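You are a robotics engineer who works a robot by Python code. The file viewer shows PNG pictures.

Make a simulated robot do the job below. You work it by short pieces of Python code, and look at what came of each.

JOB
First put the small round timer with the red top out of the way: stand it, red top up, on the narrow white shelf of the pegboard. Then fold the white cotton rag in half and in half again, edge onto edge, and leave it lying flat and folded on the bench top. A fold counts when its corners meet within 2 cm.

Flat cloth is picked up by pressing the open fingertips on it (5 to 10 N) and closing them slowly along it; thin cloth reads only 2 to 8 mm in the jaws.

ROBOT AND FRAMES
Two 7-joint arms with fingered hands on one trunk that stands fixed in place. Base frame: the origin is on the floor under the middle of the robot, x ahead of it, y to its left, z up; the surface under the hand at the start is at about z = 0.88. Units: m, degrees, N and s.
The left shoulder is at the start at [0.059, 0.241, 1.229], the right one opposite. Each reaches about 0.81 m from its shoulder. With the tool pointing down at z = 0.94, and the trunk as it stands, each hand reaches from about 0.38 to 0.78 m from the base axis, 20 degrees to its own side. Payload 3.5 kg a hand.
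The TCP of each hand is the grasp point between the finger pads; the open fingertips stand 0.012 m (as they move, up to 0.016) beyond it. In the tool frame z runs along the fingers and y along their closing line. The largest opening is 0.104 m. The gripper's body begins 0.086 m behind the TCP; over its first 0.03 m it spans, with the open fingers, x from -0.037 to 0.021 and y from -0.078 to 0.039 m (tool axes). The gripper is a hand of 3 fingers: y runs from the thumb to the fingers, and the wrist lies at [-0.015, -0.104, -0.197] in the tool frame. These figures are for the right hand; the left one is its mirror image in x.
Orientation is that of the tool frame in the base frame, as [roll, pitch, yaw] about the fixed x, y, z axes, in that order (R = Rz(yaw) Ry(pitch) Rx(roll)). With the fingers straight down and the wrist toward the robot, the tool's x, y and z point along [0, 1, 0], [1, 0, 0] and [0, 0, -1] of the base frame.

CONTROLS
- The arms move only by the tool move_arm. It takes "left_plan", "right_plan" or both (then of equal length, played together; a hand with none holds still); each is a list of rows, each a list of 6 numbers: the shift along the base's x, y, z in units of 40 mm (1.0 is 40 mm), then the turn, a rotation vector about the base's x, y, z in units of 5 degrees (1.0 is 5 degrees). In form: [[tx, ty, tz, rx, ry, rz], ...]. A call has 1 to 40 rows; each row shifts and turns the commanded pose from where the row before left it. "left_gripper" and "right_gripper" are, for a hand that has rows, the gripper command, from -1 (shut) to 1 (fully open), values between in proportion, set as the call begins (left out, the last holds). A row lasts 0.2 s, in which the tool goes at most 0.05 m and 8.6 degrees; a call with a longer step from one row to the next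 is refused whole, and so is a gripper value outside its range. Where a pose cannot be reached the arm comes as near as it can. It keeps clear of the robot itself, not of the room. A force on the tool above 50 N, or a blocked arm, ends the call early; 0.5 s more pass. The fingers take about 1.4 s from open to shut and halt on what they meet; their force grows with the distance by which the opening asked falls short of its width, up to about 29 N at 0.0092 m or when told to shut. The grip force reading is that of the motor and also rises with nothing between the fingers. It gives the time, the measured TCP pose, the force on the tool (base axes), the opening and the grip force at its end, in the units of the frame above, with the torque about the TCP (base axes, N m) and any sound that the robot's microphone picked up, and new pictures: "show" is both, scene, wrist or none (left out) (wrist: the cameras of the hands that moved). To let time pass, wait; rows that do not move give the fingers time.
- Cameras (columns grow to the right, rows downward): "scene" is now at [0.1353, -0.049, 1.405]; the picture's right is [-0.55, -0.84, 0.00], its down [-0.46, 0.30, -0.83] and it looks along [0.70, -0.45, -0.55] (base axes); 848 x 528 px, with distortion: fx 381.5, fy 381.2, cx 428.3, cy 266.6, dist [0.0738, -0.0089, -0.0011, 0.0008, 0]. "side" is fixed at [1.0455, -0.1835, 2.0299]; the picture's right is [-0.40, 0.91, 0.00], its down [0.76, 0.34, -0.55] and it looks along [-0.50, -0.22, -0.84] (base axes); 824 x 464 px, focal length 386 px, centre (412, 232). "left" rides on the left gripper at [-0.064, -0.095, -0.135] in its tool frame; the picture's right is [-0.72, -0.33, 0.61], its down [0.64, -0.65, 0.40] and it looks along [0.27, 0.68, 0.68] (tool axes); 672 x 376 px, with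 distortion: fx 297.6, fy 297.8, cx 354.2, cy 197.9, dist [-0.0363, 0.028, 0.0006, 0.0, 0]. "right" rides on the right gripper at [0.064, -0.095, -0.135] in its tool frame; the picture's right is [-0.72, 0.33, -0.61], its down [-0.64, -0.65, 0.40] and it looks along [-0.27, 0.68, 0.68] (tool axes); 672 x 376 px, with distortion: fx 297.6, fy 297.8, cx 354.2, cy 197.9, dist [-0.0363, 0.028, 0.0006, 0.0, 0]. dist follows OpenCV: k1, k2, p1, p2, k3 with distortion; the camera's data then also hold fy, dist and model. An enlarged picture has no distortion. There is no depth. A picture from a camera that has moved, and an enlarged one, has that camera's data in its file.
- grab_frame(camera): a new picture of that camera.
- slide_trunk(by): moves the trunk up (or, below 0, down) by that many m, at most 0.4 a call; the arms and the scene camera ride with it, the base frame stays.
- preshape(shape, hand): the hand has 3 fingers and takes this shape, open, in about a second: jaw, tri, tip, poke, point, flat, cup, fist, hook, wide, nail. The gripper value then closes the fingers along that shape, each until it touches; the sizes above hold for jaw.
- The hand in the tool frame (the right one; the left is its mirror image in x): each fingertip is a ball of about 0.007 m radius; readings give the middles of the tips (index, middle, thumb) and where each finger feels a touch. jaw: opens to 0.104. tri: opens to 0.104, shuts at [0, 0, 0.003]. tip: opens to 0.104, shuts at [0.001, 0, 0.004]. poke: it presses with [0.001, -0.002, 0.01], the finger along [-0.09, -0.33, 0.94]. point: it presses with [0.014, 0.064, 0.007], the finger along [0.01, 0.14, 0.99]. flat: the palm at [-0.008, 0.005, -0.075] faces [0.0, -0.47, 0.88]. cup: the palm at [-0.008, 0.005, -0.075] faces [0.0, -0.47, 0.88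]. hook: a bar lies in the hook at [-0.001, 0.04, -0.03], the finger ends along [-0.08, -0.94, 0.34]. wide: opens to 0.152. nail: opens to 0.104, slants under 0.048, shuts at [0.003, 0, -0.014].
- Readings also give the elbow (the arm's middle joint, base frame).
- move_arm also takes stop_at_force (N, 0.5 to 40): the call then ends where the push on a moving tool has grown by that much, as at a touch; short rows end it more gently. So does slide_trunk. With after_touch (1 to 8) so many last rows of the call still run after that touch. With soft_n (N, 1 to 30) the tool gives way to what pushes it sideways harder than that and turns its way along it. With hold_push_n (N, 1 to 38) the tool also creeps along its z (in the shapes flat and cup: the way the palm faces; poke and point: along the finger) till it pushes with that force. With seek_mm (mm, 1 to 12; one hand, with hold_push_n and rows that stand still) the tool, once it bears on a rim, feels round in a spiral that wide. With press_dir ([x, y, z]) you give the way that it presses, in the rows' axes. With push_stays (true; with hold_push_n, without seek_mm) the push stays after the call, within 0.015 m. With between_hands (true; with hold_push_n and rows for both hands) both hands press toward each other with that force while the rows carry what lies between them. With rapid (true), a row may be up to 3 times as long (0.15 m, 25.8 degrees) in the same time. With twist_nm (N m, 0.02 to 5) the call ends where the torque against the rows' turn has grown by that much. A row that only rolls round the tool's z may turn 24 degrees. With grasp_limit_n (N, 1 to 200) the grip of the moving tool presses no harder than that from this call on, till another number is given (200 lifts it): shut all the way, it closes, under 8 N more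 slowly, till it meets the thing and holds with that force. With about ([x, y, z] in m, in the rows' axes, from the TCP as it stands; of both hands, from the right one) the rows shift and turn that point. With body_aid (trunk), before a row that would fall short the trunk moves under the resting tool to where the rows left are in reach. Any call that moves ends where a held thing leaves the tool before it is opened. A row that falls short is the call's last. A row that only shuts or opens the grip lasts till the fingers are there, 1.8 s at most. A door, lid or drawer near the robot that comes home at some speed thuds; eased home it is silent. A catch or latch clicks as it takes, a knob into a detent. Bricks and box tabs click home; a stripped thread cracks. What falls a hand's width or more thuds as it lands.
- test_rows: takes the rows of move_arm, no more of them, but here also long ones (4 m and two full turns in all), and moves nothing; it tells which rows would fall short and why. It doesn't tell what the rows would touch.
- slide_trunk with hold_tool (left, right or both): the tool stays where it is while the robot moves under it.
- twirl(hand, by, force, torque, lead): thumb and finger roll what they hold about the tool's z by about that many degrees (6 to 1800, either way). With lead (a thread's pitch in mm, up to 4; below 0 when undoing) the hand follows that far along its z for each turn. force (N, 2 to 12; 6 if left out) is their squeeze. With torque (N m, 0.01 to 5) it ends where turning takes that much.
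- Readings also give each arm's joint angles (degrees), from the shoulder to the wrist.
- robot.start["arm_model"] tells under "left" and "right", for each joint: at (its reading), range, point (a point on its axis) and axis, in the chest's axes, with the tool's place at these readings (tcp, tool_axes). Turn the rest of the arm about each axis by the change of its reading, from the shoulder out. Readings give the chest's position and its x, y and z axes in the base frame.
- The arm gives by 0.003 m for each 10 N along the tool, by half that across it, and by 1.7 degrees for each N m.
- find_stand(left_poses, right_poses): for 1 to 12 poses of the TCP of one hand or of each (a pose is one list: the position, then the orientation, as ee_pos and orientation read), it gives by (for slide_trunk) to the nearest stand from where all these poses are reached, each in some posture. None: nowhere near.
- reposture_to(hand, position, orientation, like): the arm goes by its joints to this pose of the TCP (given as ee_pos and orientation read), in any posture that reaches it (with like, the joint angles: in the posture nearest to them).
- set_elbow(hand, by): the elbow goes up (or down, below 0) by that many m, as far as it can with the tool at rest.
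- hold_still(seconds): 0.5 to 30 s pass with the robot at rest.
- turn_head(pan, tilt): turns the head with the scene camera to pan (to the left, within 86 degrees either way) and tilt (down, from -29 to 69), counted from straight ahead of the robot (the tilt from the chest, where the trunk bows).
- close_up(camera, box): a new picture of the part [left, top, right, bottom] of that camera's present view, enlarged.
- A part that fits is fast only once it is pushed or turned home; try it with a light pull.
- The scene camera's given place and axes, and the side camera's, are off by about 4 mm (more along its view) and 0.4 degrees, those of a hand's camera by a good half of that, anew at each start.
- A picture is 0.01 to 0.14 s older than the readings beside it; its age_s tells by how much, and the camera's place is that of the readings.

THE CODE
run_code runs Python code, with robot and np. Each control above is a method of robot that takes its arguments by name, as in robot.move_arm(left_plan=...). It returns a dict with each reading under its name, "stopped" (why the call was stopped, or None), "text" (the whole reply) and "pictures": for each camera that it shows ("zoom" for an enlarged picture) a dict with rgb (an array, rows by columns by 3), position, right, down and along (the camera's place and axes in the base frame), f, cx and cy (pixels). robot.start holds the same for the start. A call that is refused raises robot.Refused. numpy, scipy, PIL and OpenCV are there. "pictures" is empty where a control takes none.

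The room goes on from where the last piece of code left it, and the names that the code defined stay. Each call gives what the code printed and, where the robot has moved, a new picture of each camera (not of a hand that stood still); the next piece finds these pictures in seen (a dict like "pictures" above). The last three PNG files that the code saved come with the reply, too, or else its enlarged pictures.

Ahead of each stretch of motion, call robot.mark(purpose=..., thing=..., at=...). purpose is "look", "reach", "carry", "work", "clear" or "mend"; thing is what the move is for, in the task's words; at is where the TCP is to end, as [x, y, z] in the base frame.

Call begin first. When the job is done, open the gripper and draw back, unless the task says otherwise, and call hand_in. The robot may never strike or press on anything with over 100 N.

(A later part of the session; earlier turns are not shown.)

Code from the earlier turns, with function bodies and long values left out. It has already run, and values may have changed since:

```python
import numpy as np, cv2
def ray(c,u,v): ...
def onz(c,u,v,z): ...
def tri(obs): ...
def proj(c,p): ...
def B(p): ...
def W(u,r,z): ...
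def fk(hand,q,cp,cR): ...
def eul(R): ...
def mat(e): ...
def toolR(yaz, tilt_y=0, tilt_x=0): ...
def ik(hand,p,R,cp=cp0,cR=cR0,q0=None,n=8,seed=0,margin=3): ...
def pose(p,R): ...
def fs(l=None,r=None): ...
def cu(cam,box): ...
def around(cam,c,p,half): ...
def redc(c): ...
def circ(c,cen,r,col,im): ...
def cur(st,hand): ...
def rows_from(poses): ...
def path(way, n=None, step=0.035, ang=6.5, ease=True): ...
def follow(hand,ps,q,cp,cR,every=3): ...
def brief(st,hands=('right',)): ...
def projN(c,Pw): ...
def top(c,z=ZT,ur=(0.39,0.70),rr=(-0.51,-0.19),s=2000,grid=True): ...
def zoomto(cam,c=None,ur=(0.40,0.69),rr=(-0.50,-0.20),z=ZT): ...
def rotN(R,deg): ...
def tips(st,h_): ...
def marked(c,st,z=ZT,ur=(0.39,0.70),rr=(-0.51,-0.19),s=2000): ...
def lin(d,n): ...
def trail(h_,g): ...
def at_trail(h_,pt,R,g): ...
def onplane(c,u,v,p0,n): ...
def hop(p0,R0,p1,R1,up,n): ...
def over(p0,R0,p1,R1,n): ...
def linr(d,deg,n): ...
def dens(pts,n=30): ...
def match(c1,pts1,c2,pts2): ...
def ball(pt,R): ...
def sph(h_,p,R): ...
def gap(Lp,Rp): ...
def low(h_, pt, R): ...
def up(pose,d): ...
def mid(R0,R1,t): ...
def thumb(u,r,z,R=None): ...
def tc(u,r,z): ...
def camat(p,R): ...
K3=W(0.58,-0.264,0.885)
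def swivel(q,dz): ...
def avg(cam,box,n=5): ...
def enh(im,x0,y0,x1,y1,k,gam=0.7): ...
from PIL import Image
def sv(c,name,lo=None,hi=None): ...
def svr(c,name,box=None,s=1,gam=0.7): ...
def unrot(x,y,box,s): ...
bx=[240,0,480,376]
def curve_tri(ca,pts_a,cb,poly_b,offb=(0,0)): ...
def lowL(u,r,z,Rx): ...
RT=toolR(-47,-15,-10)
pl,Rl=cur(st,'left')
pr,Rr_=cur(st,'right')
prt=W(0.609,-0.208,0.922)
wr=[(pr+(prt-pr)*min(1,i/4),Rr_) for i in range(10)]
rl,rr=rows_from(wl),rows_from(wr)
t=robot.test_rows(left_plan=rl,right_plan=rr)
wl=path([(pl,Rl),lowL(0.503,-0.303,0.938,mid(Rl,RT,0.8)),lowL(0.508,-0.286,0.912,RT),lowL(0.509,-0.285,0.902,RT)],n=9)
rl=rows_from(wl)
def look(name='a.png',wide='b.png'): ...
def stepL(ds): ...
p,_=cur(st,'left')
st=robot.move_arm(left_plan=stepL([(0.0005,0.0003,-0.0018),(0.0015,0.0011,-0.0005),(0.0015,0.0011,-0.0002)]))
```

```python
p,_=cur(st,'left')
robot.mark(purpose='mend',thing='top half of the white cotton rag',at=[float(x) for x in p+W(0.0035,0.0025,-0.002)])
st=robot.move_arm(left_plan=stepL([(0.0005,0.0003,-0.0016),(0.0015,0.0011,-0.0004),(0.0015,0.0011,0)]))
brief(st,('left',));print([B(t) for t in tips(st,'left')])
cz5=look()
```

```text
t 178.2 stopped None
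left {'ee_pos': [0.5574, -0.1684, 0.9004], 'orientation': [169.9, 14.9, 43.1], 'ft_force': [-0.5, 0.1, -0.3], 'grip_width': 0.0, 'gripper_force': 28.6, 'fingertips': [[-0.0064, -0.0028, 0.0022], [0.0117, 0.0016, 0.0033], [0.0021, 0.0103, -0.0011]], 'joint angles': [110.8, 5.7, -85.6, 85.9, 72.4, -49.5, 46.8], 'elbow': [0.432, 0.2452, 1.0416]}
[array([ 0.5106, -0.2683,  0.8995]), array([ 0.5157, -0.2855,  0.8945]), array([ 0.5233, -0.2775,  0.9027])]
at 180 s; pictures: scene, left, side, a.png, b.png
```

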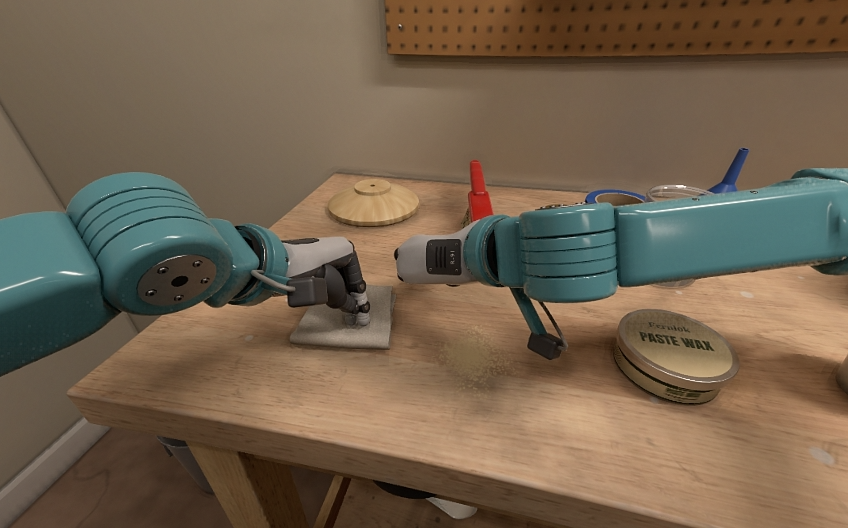

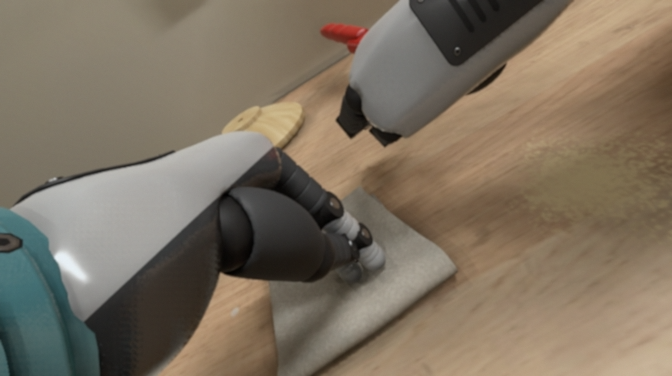

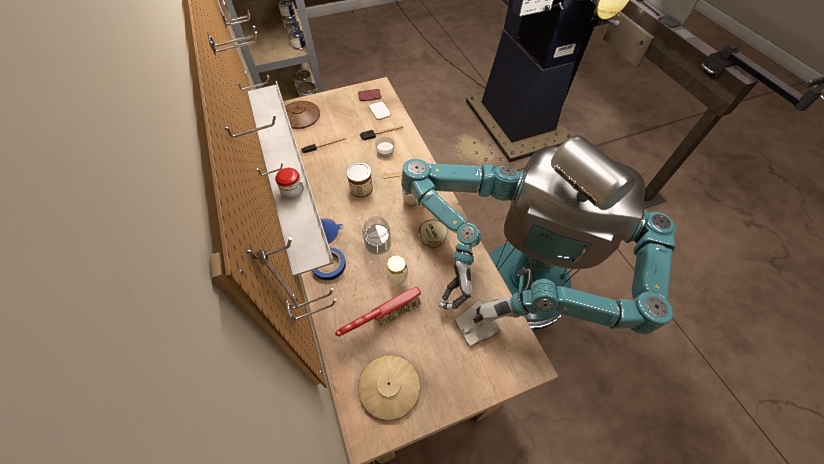

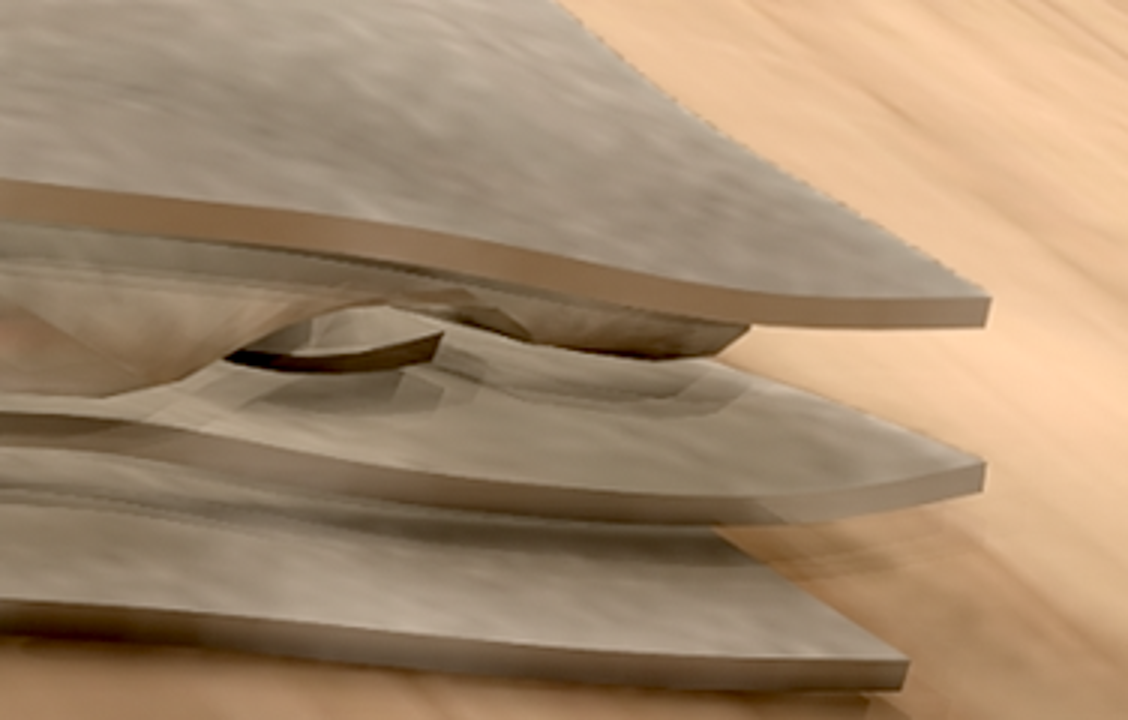

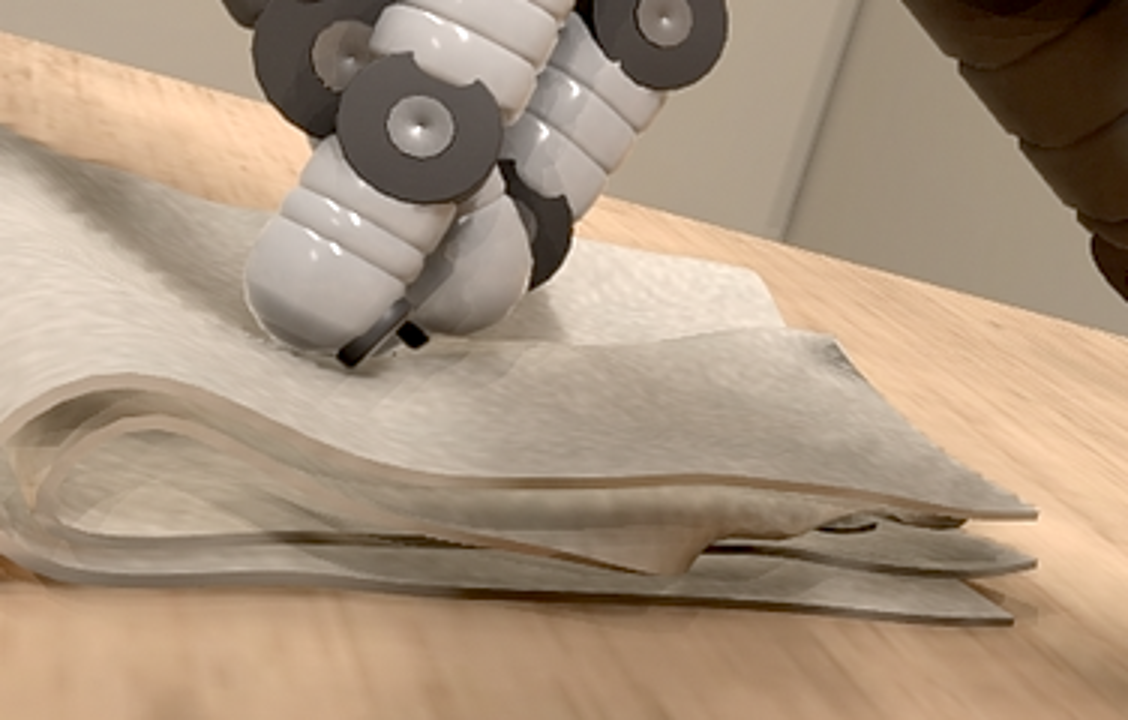

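```python
p,_=cur(st,'left')
ds=[(0,0,0.007),(-0.007,-0.001,0.008),(-0.012,-0.001,0.002),(-0.007,0,-0.003),(-0.001,0,-0.005),(0.001,0.0005,-0.003),(0.002,0.001,-0.001),(0.002,0.001,0)]
tot=np.sum(ds,0);print(tot)
robot.mark(purpose='mend',thing='top half of the white cotton rag',at=[float(x) for x in p+W(*tot)])
st=robot.move_arm(left_plan=stepL(ds))
brief(st,('left',));print([B(t) for t in tips(st,'left')])
cz6=look()
```

```text
[-0.022   0.0005  0.005 ]
t 182.1 stopped None
left {'ee_pos': [0.5415, -0.1528, 0.9044], 'orientation': [170.1, 14.9, 43.3], 'ft_force': [0.4, 0.6, 0.1], 'grip_width': 0.0, 'gripper_force': 29.2, 'fingertips': [[-0.0064, -0.0028, 0.0022], [0.012, 0.0005, 0.0046], [0.0021, 0.0103, -0.0011]], 'joint angles': [111.6, 9.2, -85.7, 92.5, 71.1, -50.6, 50.7], 'elbow': [0.4311, 0.2628, 1.0462]}
[array([ 0.4884, -0.2681,  0.9035]), array([ 0.4925, -0.2853,  0.897 ]), array([ 0.501 , -0.2773,  0.9066])]
at 184 s; pictures: scene, left, side, a.png, b.png
```

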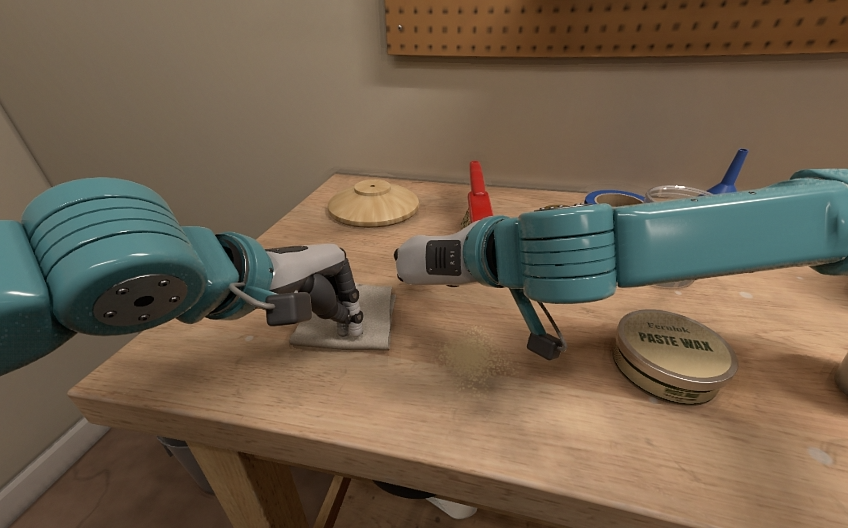

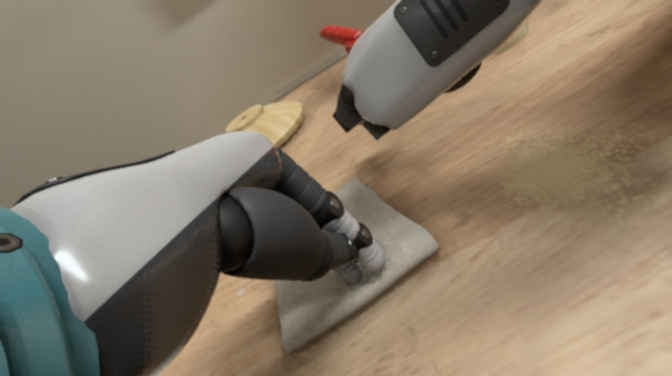

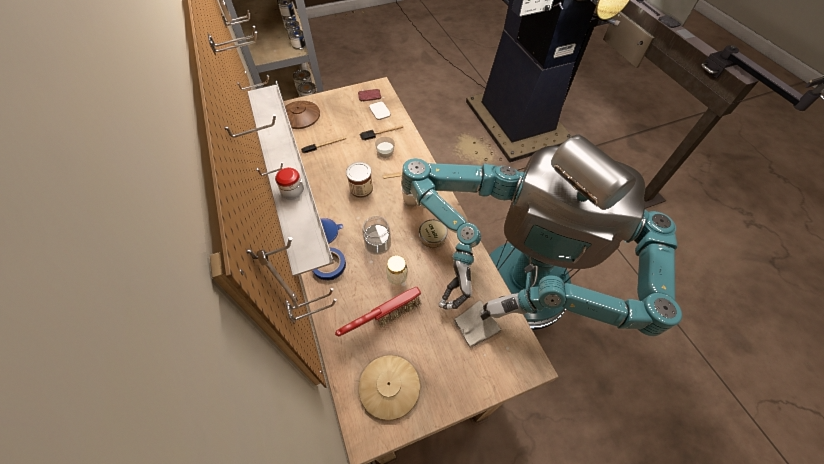

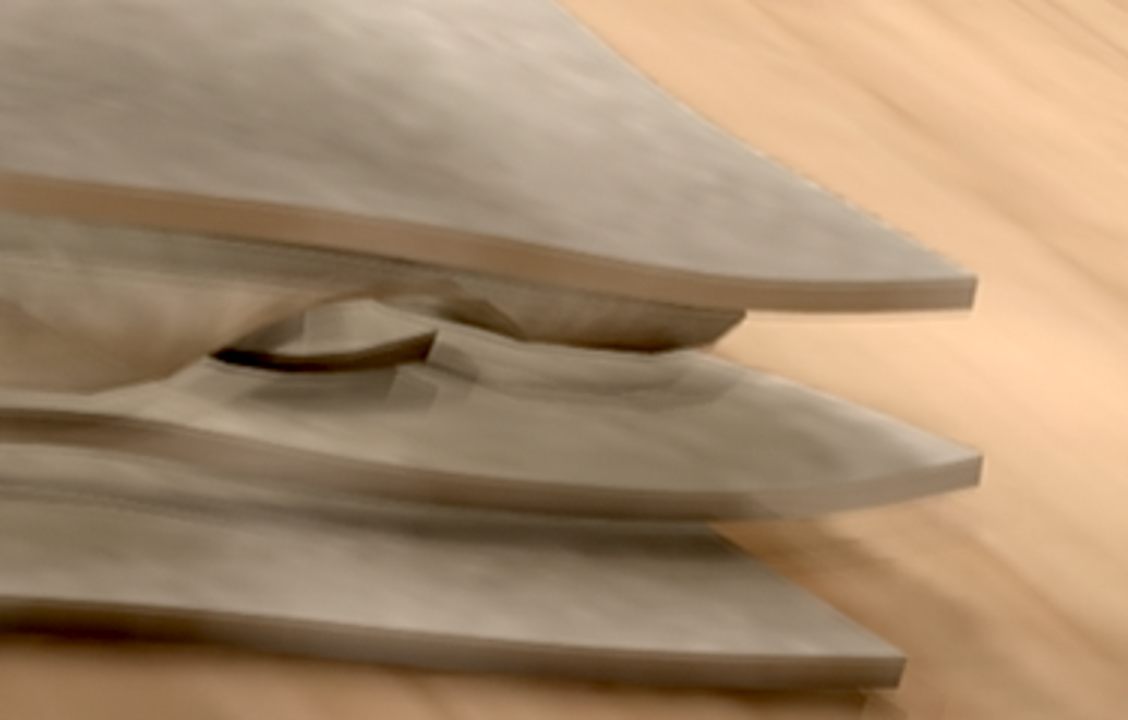

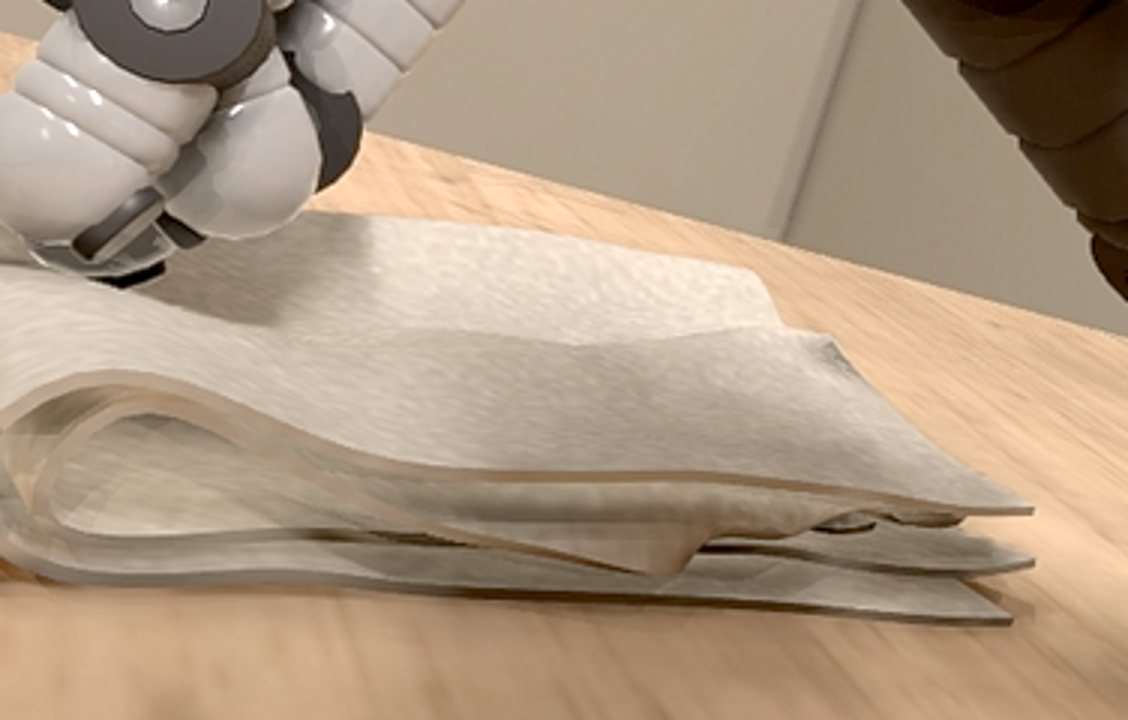

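```python
p,_=cur(st,'left')
ds=[(0,0,-0.0025),(0.002,0.001,-0.001),(0.002,0.001,0)]
tot=np.sum(ds,0)
robot.mark(purpose='mend',thing='top half of the white cotton rag',at=[float(x) for x in p+W(*tot)])
st=robot.move_arm(left_plan=stepL(ds))
brief(st,('left',));print([B(t) for t in tips(st,'left')])
cz7=look()
```

```text
t 184.9 stopped None
left {'ee_pos': [0.5433, -0.1572, 0.9005], 'orientation': [169.8, 14.9, 43.1], 'ft_force': [0.7, -0.2, 0.6], 'grip_width': 0.0, 'gripper_force': 28.9, 'fingertips': [[-0.0064, -0.0028, 0.0022], [0.012, 0.0005, 0.0046], [0.0021, 0.0103, -0.0011]], 'joint angles': [111.0, 8.5, -86.0, 91.5, 70.6, -50.1, 50.5], 'elbow': [0.4326, 0.2572, 1.0426]}
[array([ 0.4927, -0.2662,  0.8996]), array([ 0.497 , -0.2834,  0.8931]), array([ 0.5054, -0.2755,  0.9028])]
at 187 s; pictures: scene, left, side, a.png, b.png
```

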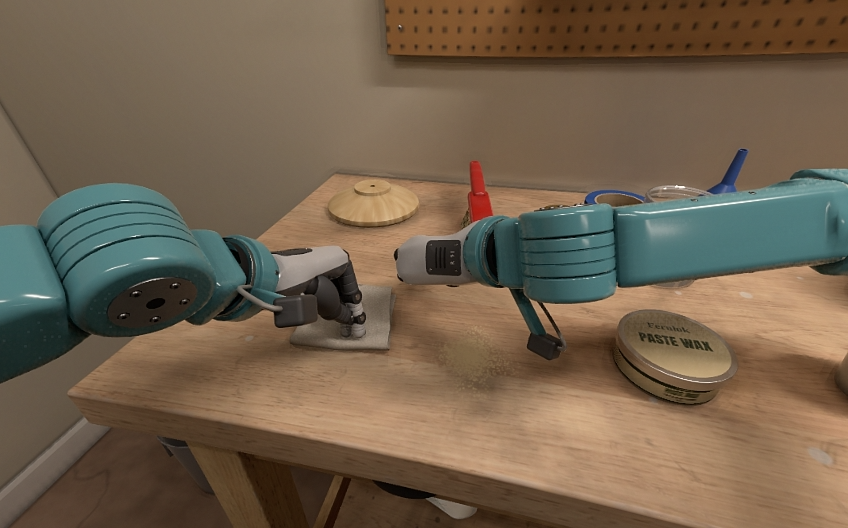

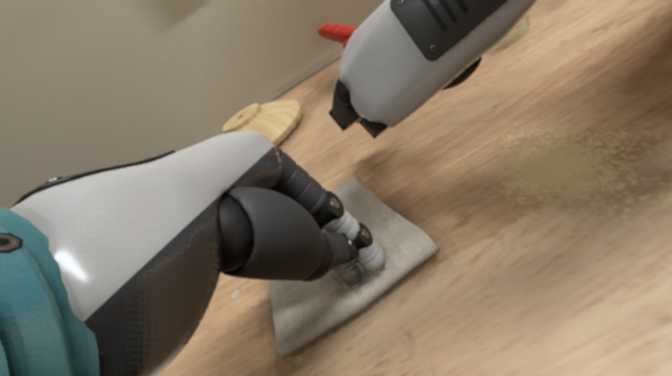

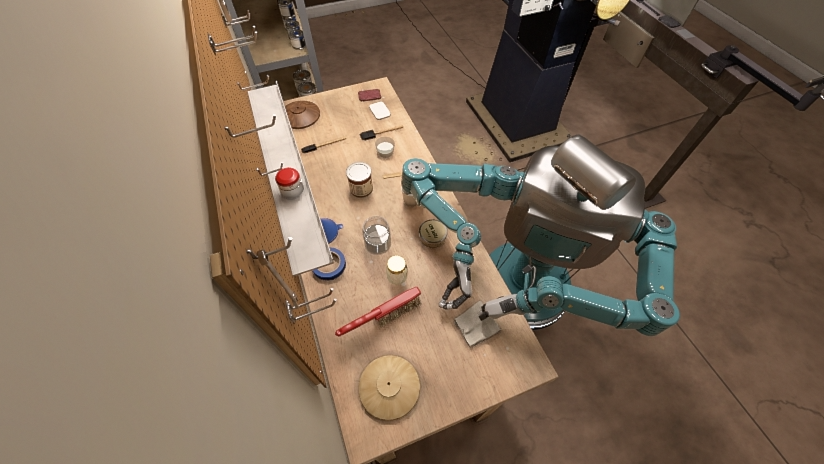

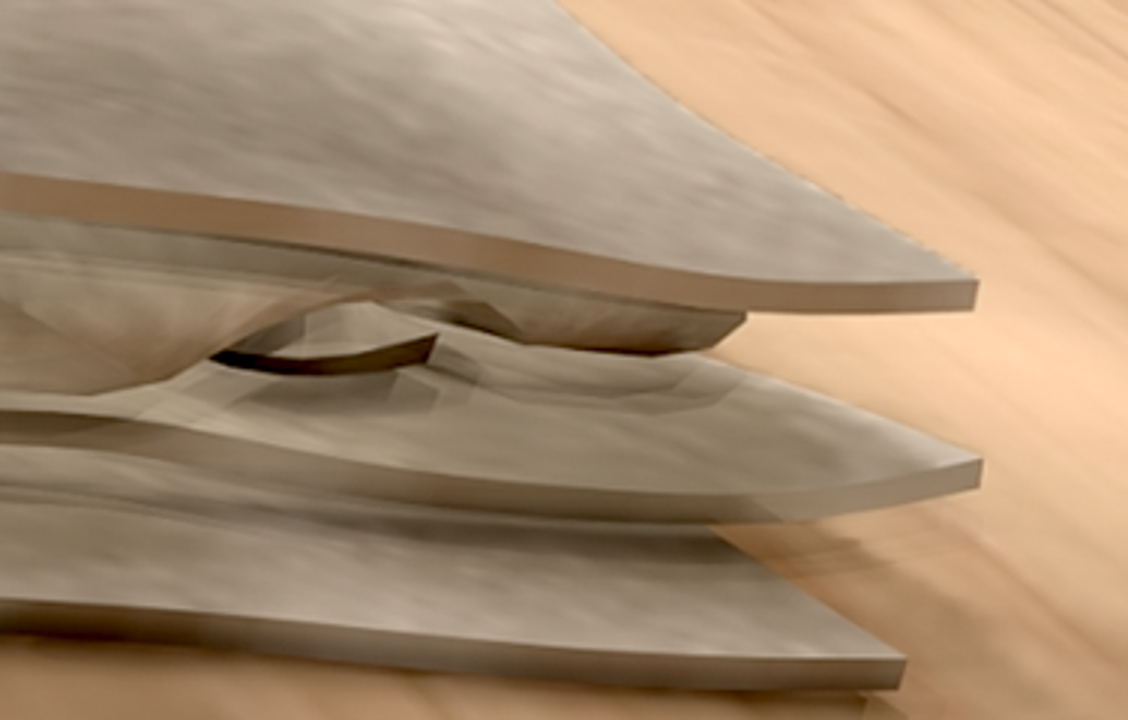

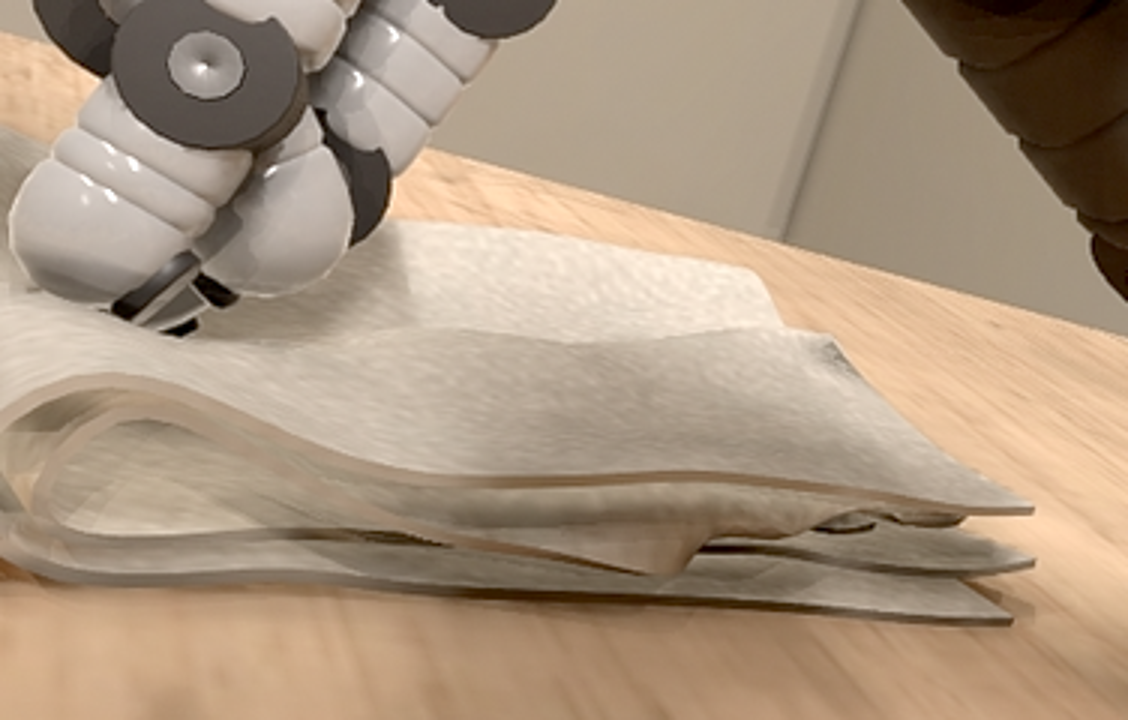

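```python
from PIL import ImageDraw
c=robot.grab_frame(camera='right')['pictures']['right'];T=tips(st,'left');u,v=proj(c,T[0]);print(u,v)
z=avg('right',[u-80,0,u+60,100],n=4)
im=Image.fromarray(z['rgb'].astype(np.uint8)).resize((z['rgb'].shape[1]*2,z['rgb'].shape[0]*2),Image.BICUBIC);d=ImageDraw.Draw(im)
for t_ in T:
    a,b=proj(z,t_)*2;r=2*z['f']*0.007/np.linalg.norm(t_-z['position']);d.ellipse([a-r,b-r,a+r,b+r],outline='red')
im.rotate(90,expand=True).save('a.png')
c=robot.grab_frame(camera='scene')['pictures']['scene'];u,v=proj(c,T[0]);z=avg('scene',[u-70,v-44,u+70,v+44],n=4)
im=Image.fromarray(z['rgb'].astype(np.uint8));d=ImageDraw.Draw(im)
for t_ in T:
    a,b=proj(z,t_);r=z['f']*0.007/np.linalg.norm(t_-z['position']);d.ellipse([a-r,b-r,a+r,b+r],outline='red')
im.save('b.png')
c=robot.grab_frame(camera='left')['pictures']['left'];u,v=proj(c,T[0]);z=avg('left',[u-90,v-50,u+90,v+50],n=4)
im=Image.fromarray(z['rgb'].astype(np.uint8));d=ImageDraw.Draw(im)
for t_ in T:
    a,b=proj(z,t_);r=z['f']*0.007/np.linalg.norm(t_-z['position']);d.ellipse([a-r,b-r,a+r,b+r],outline='red')
im.save('c.png')
```

```text
378.4478121038015 16.705212212580335
at 191 s; pictures: a.png, b.png, c.png
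```

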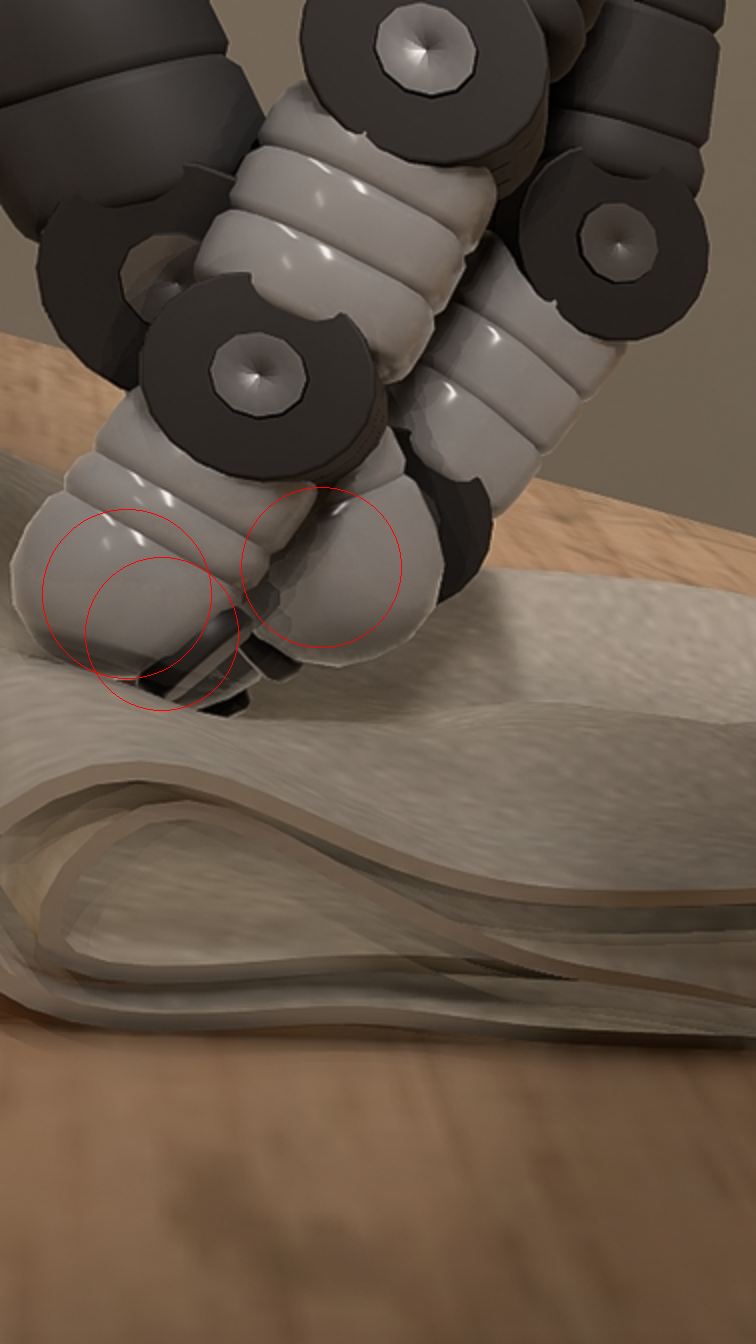

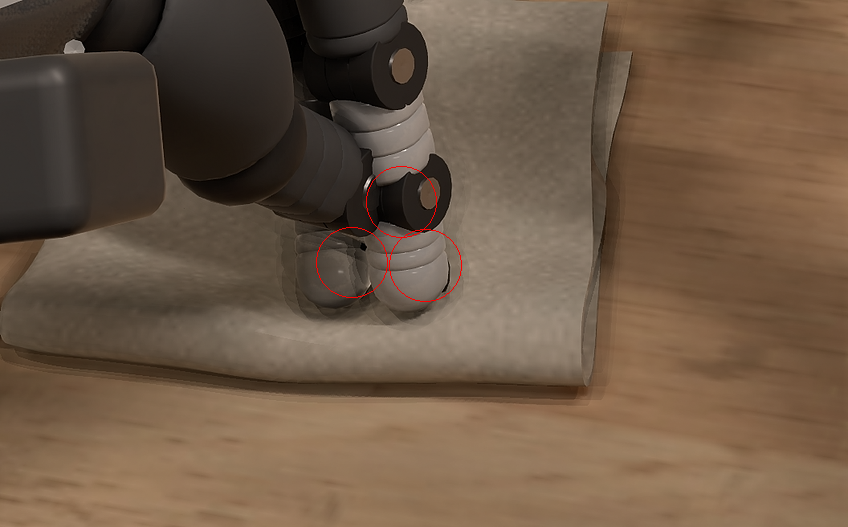

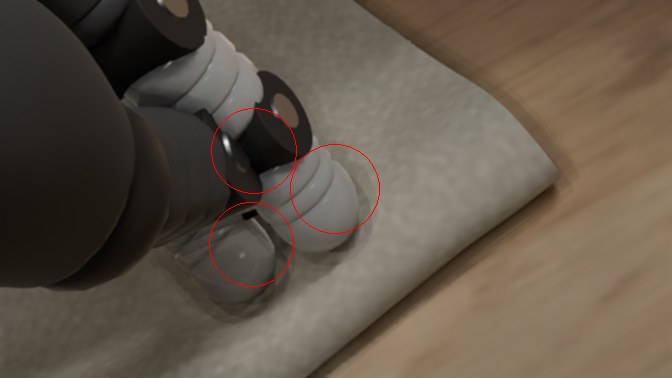

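```python
p,_=cur(st,'left')
ds=[(0,0,0.007),(-0.006,-0.001,0.007),(-0.011,-0.001,0.0),(-0.004,0,-0.005),(0.002,0.0005,-0.0035),(0.003,0.001,-0.002),(0.003,0.001,-0.0015)]
tot=np.sum(ds,0);print(tot)
robot.mark(purpose='mend',thing='top half of the white cotton rag',at=[float(x) for x in p+W(*tot)])
st=robot.move_arm(left_plan=stepL(ds))
brief(st,('left',));print([B(t) for t in tips(st,'left')])
cz8=look()
c=robot.grab_frame(camera='right')['pictures']['right'];z=avg('right',[298,0,438,100],n=3);svr(z,'c.png',None,1.6)
```

```text
[-0.013   0.0005  0.002 ]
t 193.3 stopped None
left {'ee_pos': [0.5326, -0.1492, 0.9034], 'orientation': [169.7, 15.0, 43.1], 'ft_force': [0.2, 0.3, -0.1], 'grip_width': 0.0, 'gripper_force': 28.6, 'fingertips': [[-0.0066, -0.0008, 0.0034], [0.0109, 0.0001, 0.0036], [0.0008, 0.0098, -0.001]], 'joint angles': [111.0, 10.3, -85.3, 95.3, 69.5, -51.4, 52.5], 'elbow': [0.43, 0.2666, 1.0421]}
[array([ 0.4817, -0.2638,  0.9017]), array([ 0.4832, -0.2807,  0.8972]), array([ 0.4916, -0.2723,  0.9058])]
at 196 s; pictures: scene, left, side, a.png, b.png, c.png
```

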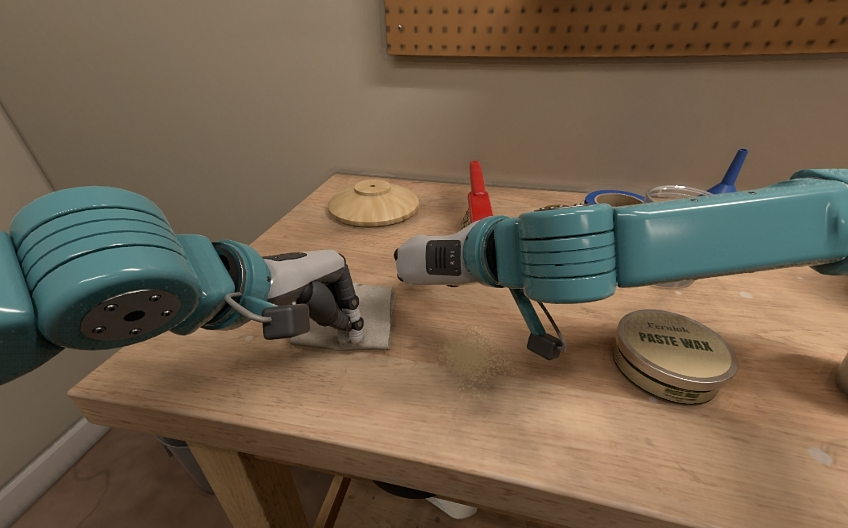

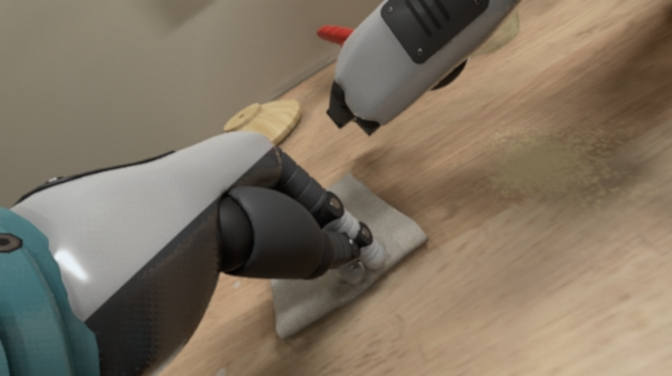

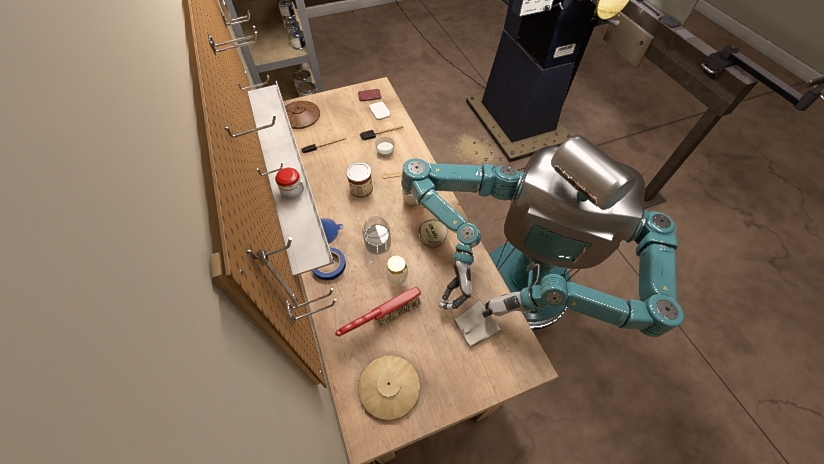

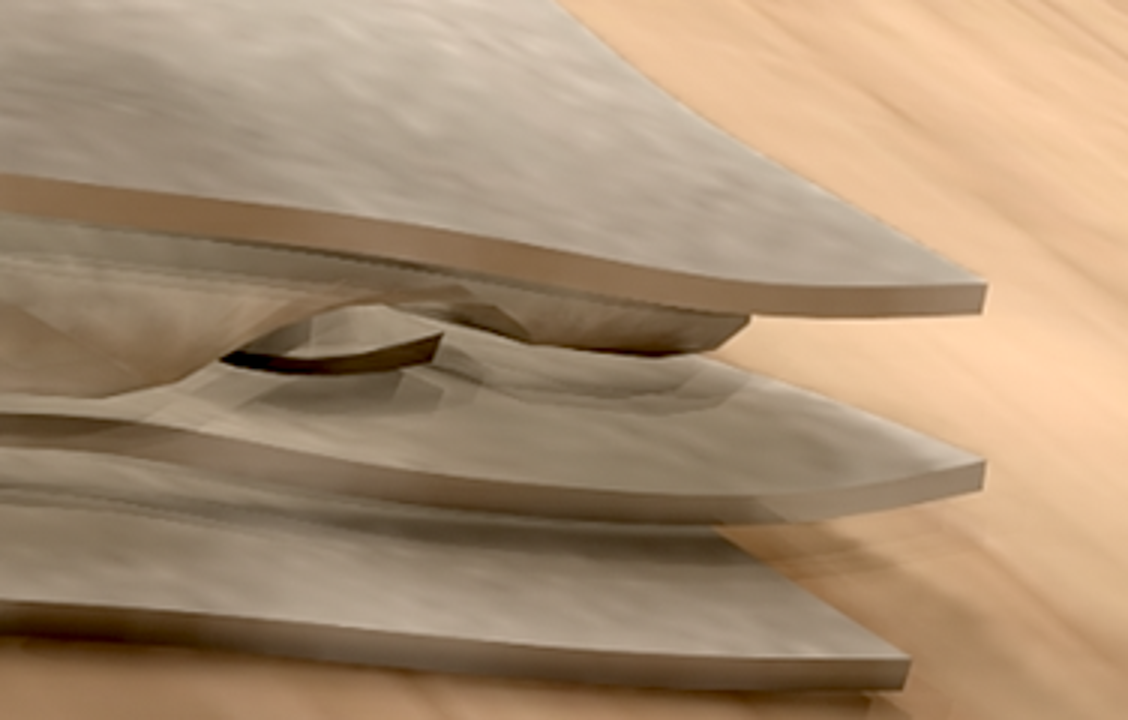

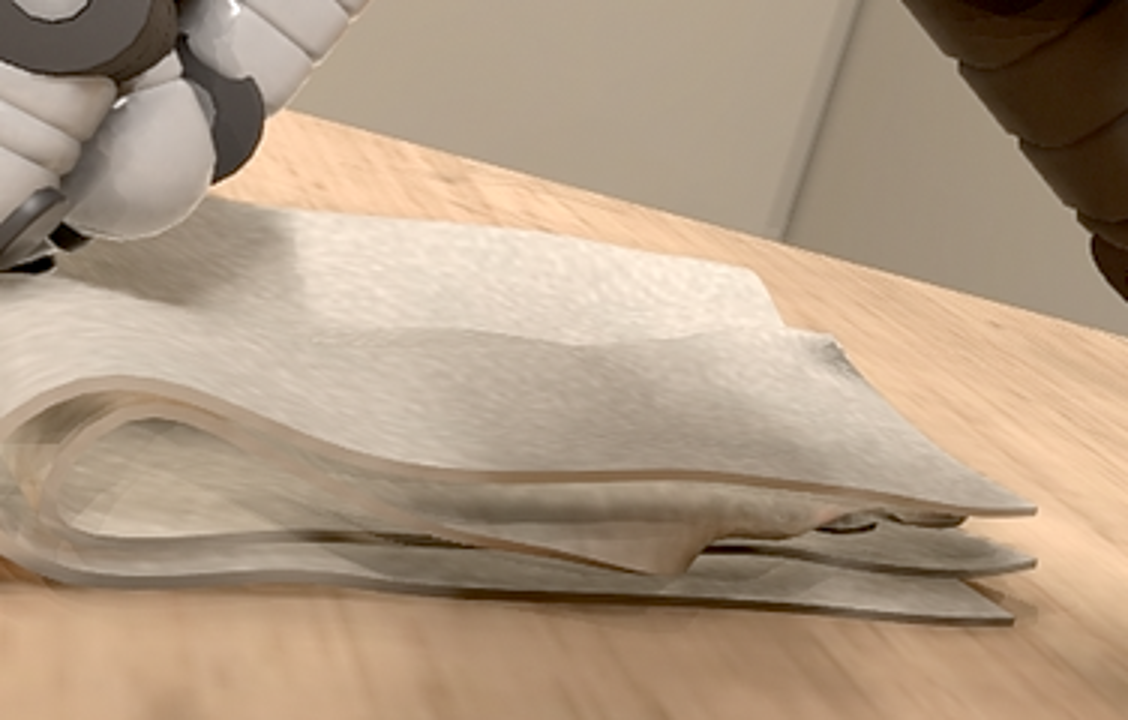

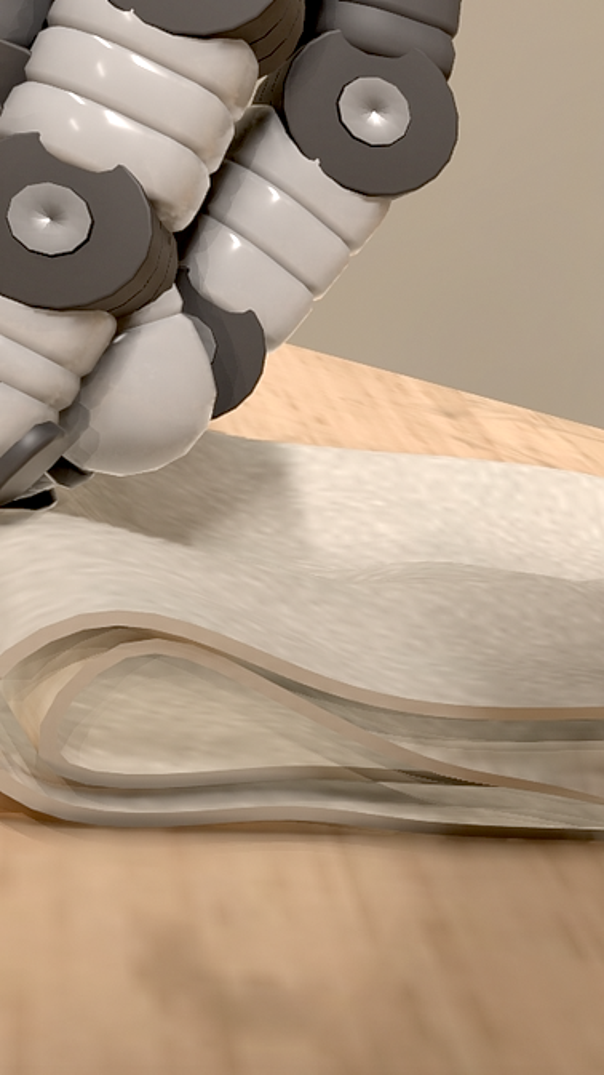

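```python
p,_=cur(st,'left')
ds=[(0.001,0.0003,-0.0015),(0.0015,0.0005,-0.001),(0.0015,0.0005,-0.0003)]
tot=np.sum(ds,0)
robot.mark(purpose='mend',thing='top half of the white cotton rag',at=[float(x) for x in p+W(*tot)])
st=robot.move_arm(left_plan=stepL(ds))
brief(st,('left',));print([B(t) for t in tips(st,'left')])
cz9=look()
z=avg('scene',[276,268,416,360],n=4);sv(z,'c.png')
```

```text
t 197.0 stopped None
left {'ee_pos': [0.5351, -0.1508, 0.9007], 'orientation': [169.8, 14.8, 43.2], 'ft_force': [0.1, -0.5, 0.7], 'grip_width': 0.0, 'gripper_force': 28.9, 'fingertips': [[-0.0064, -0.002, 0.0031], [0.0109, 0.0001, 0.0036], [0.0008, 0.0098, -0.001]], 'joint angles': [110.7, 9.8, -85.5, 94.4, 69.2, -51.1, 52.3], 'elbow': [0.4317, 0.2652, 1.0442]}
[array([ 0.4834, -0.2647,  0.899 ]), array([ 0.486 , -0.2814,  0.8945]), array([ 0.4945, -0.2729,  0.9031])]
at 200 s; pictures: scene, left, side, a.png, b.png, c.png
```

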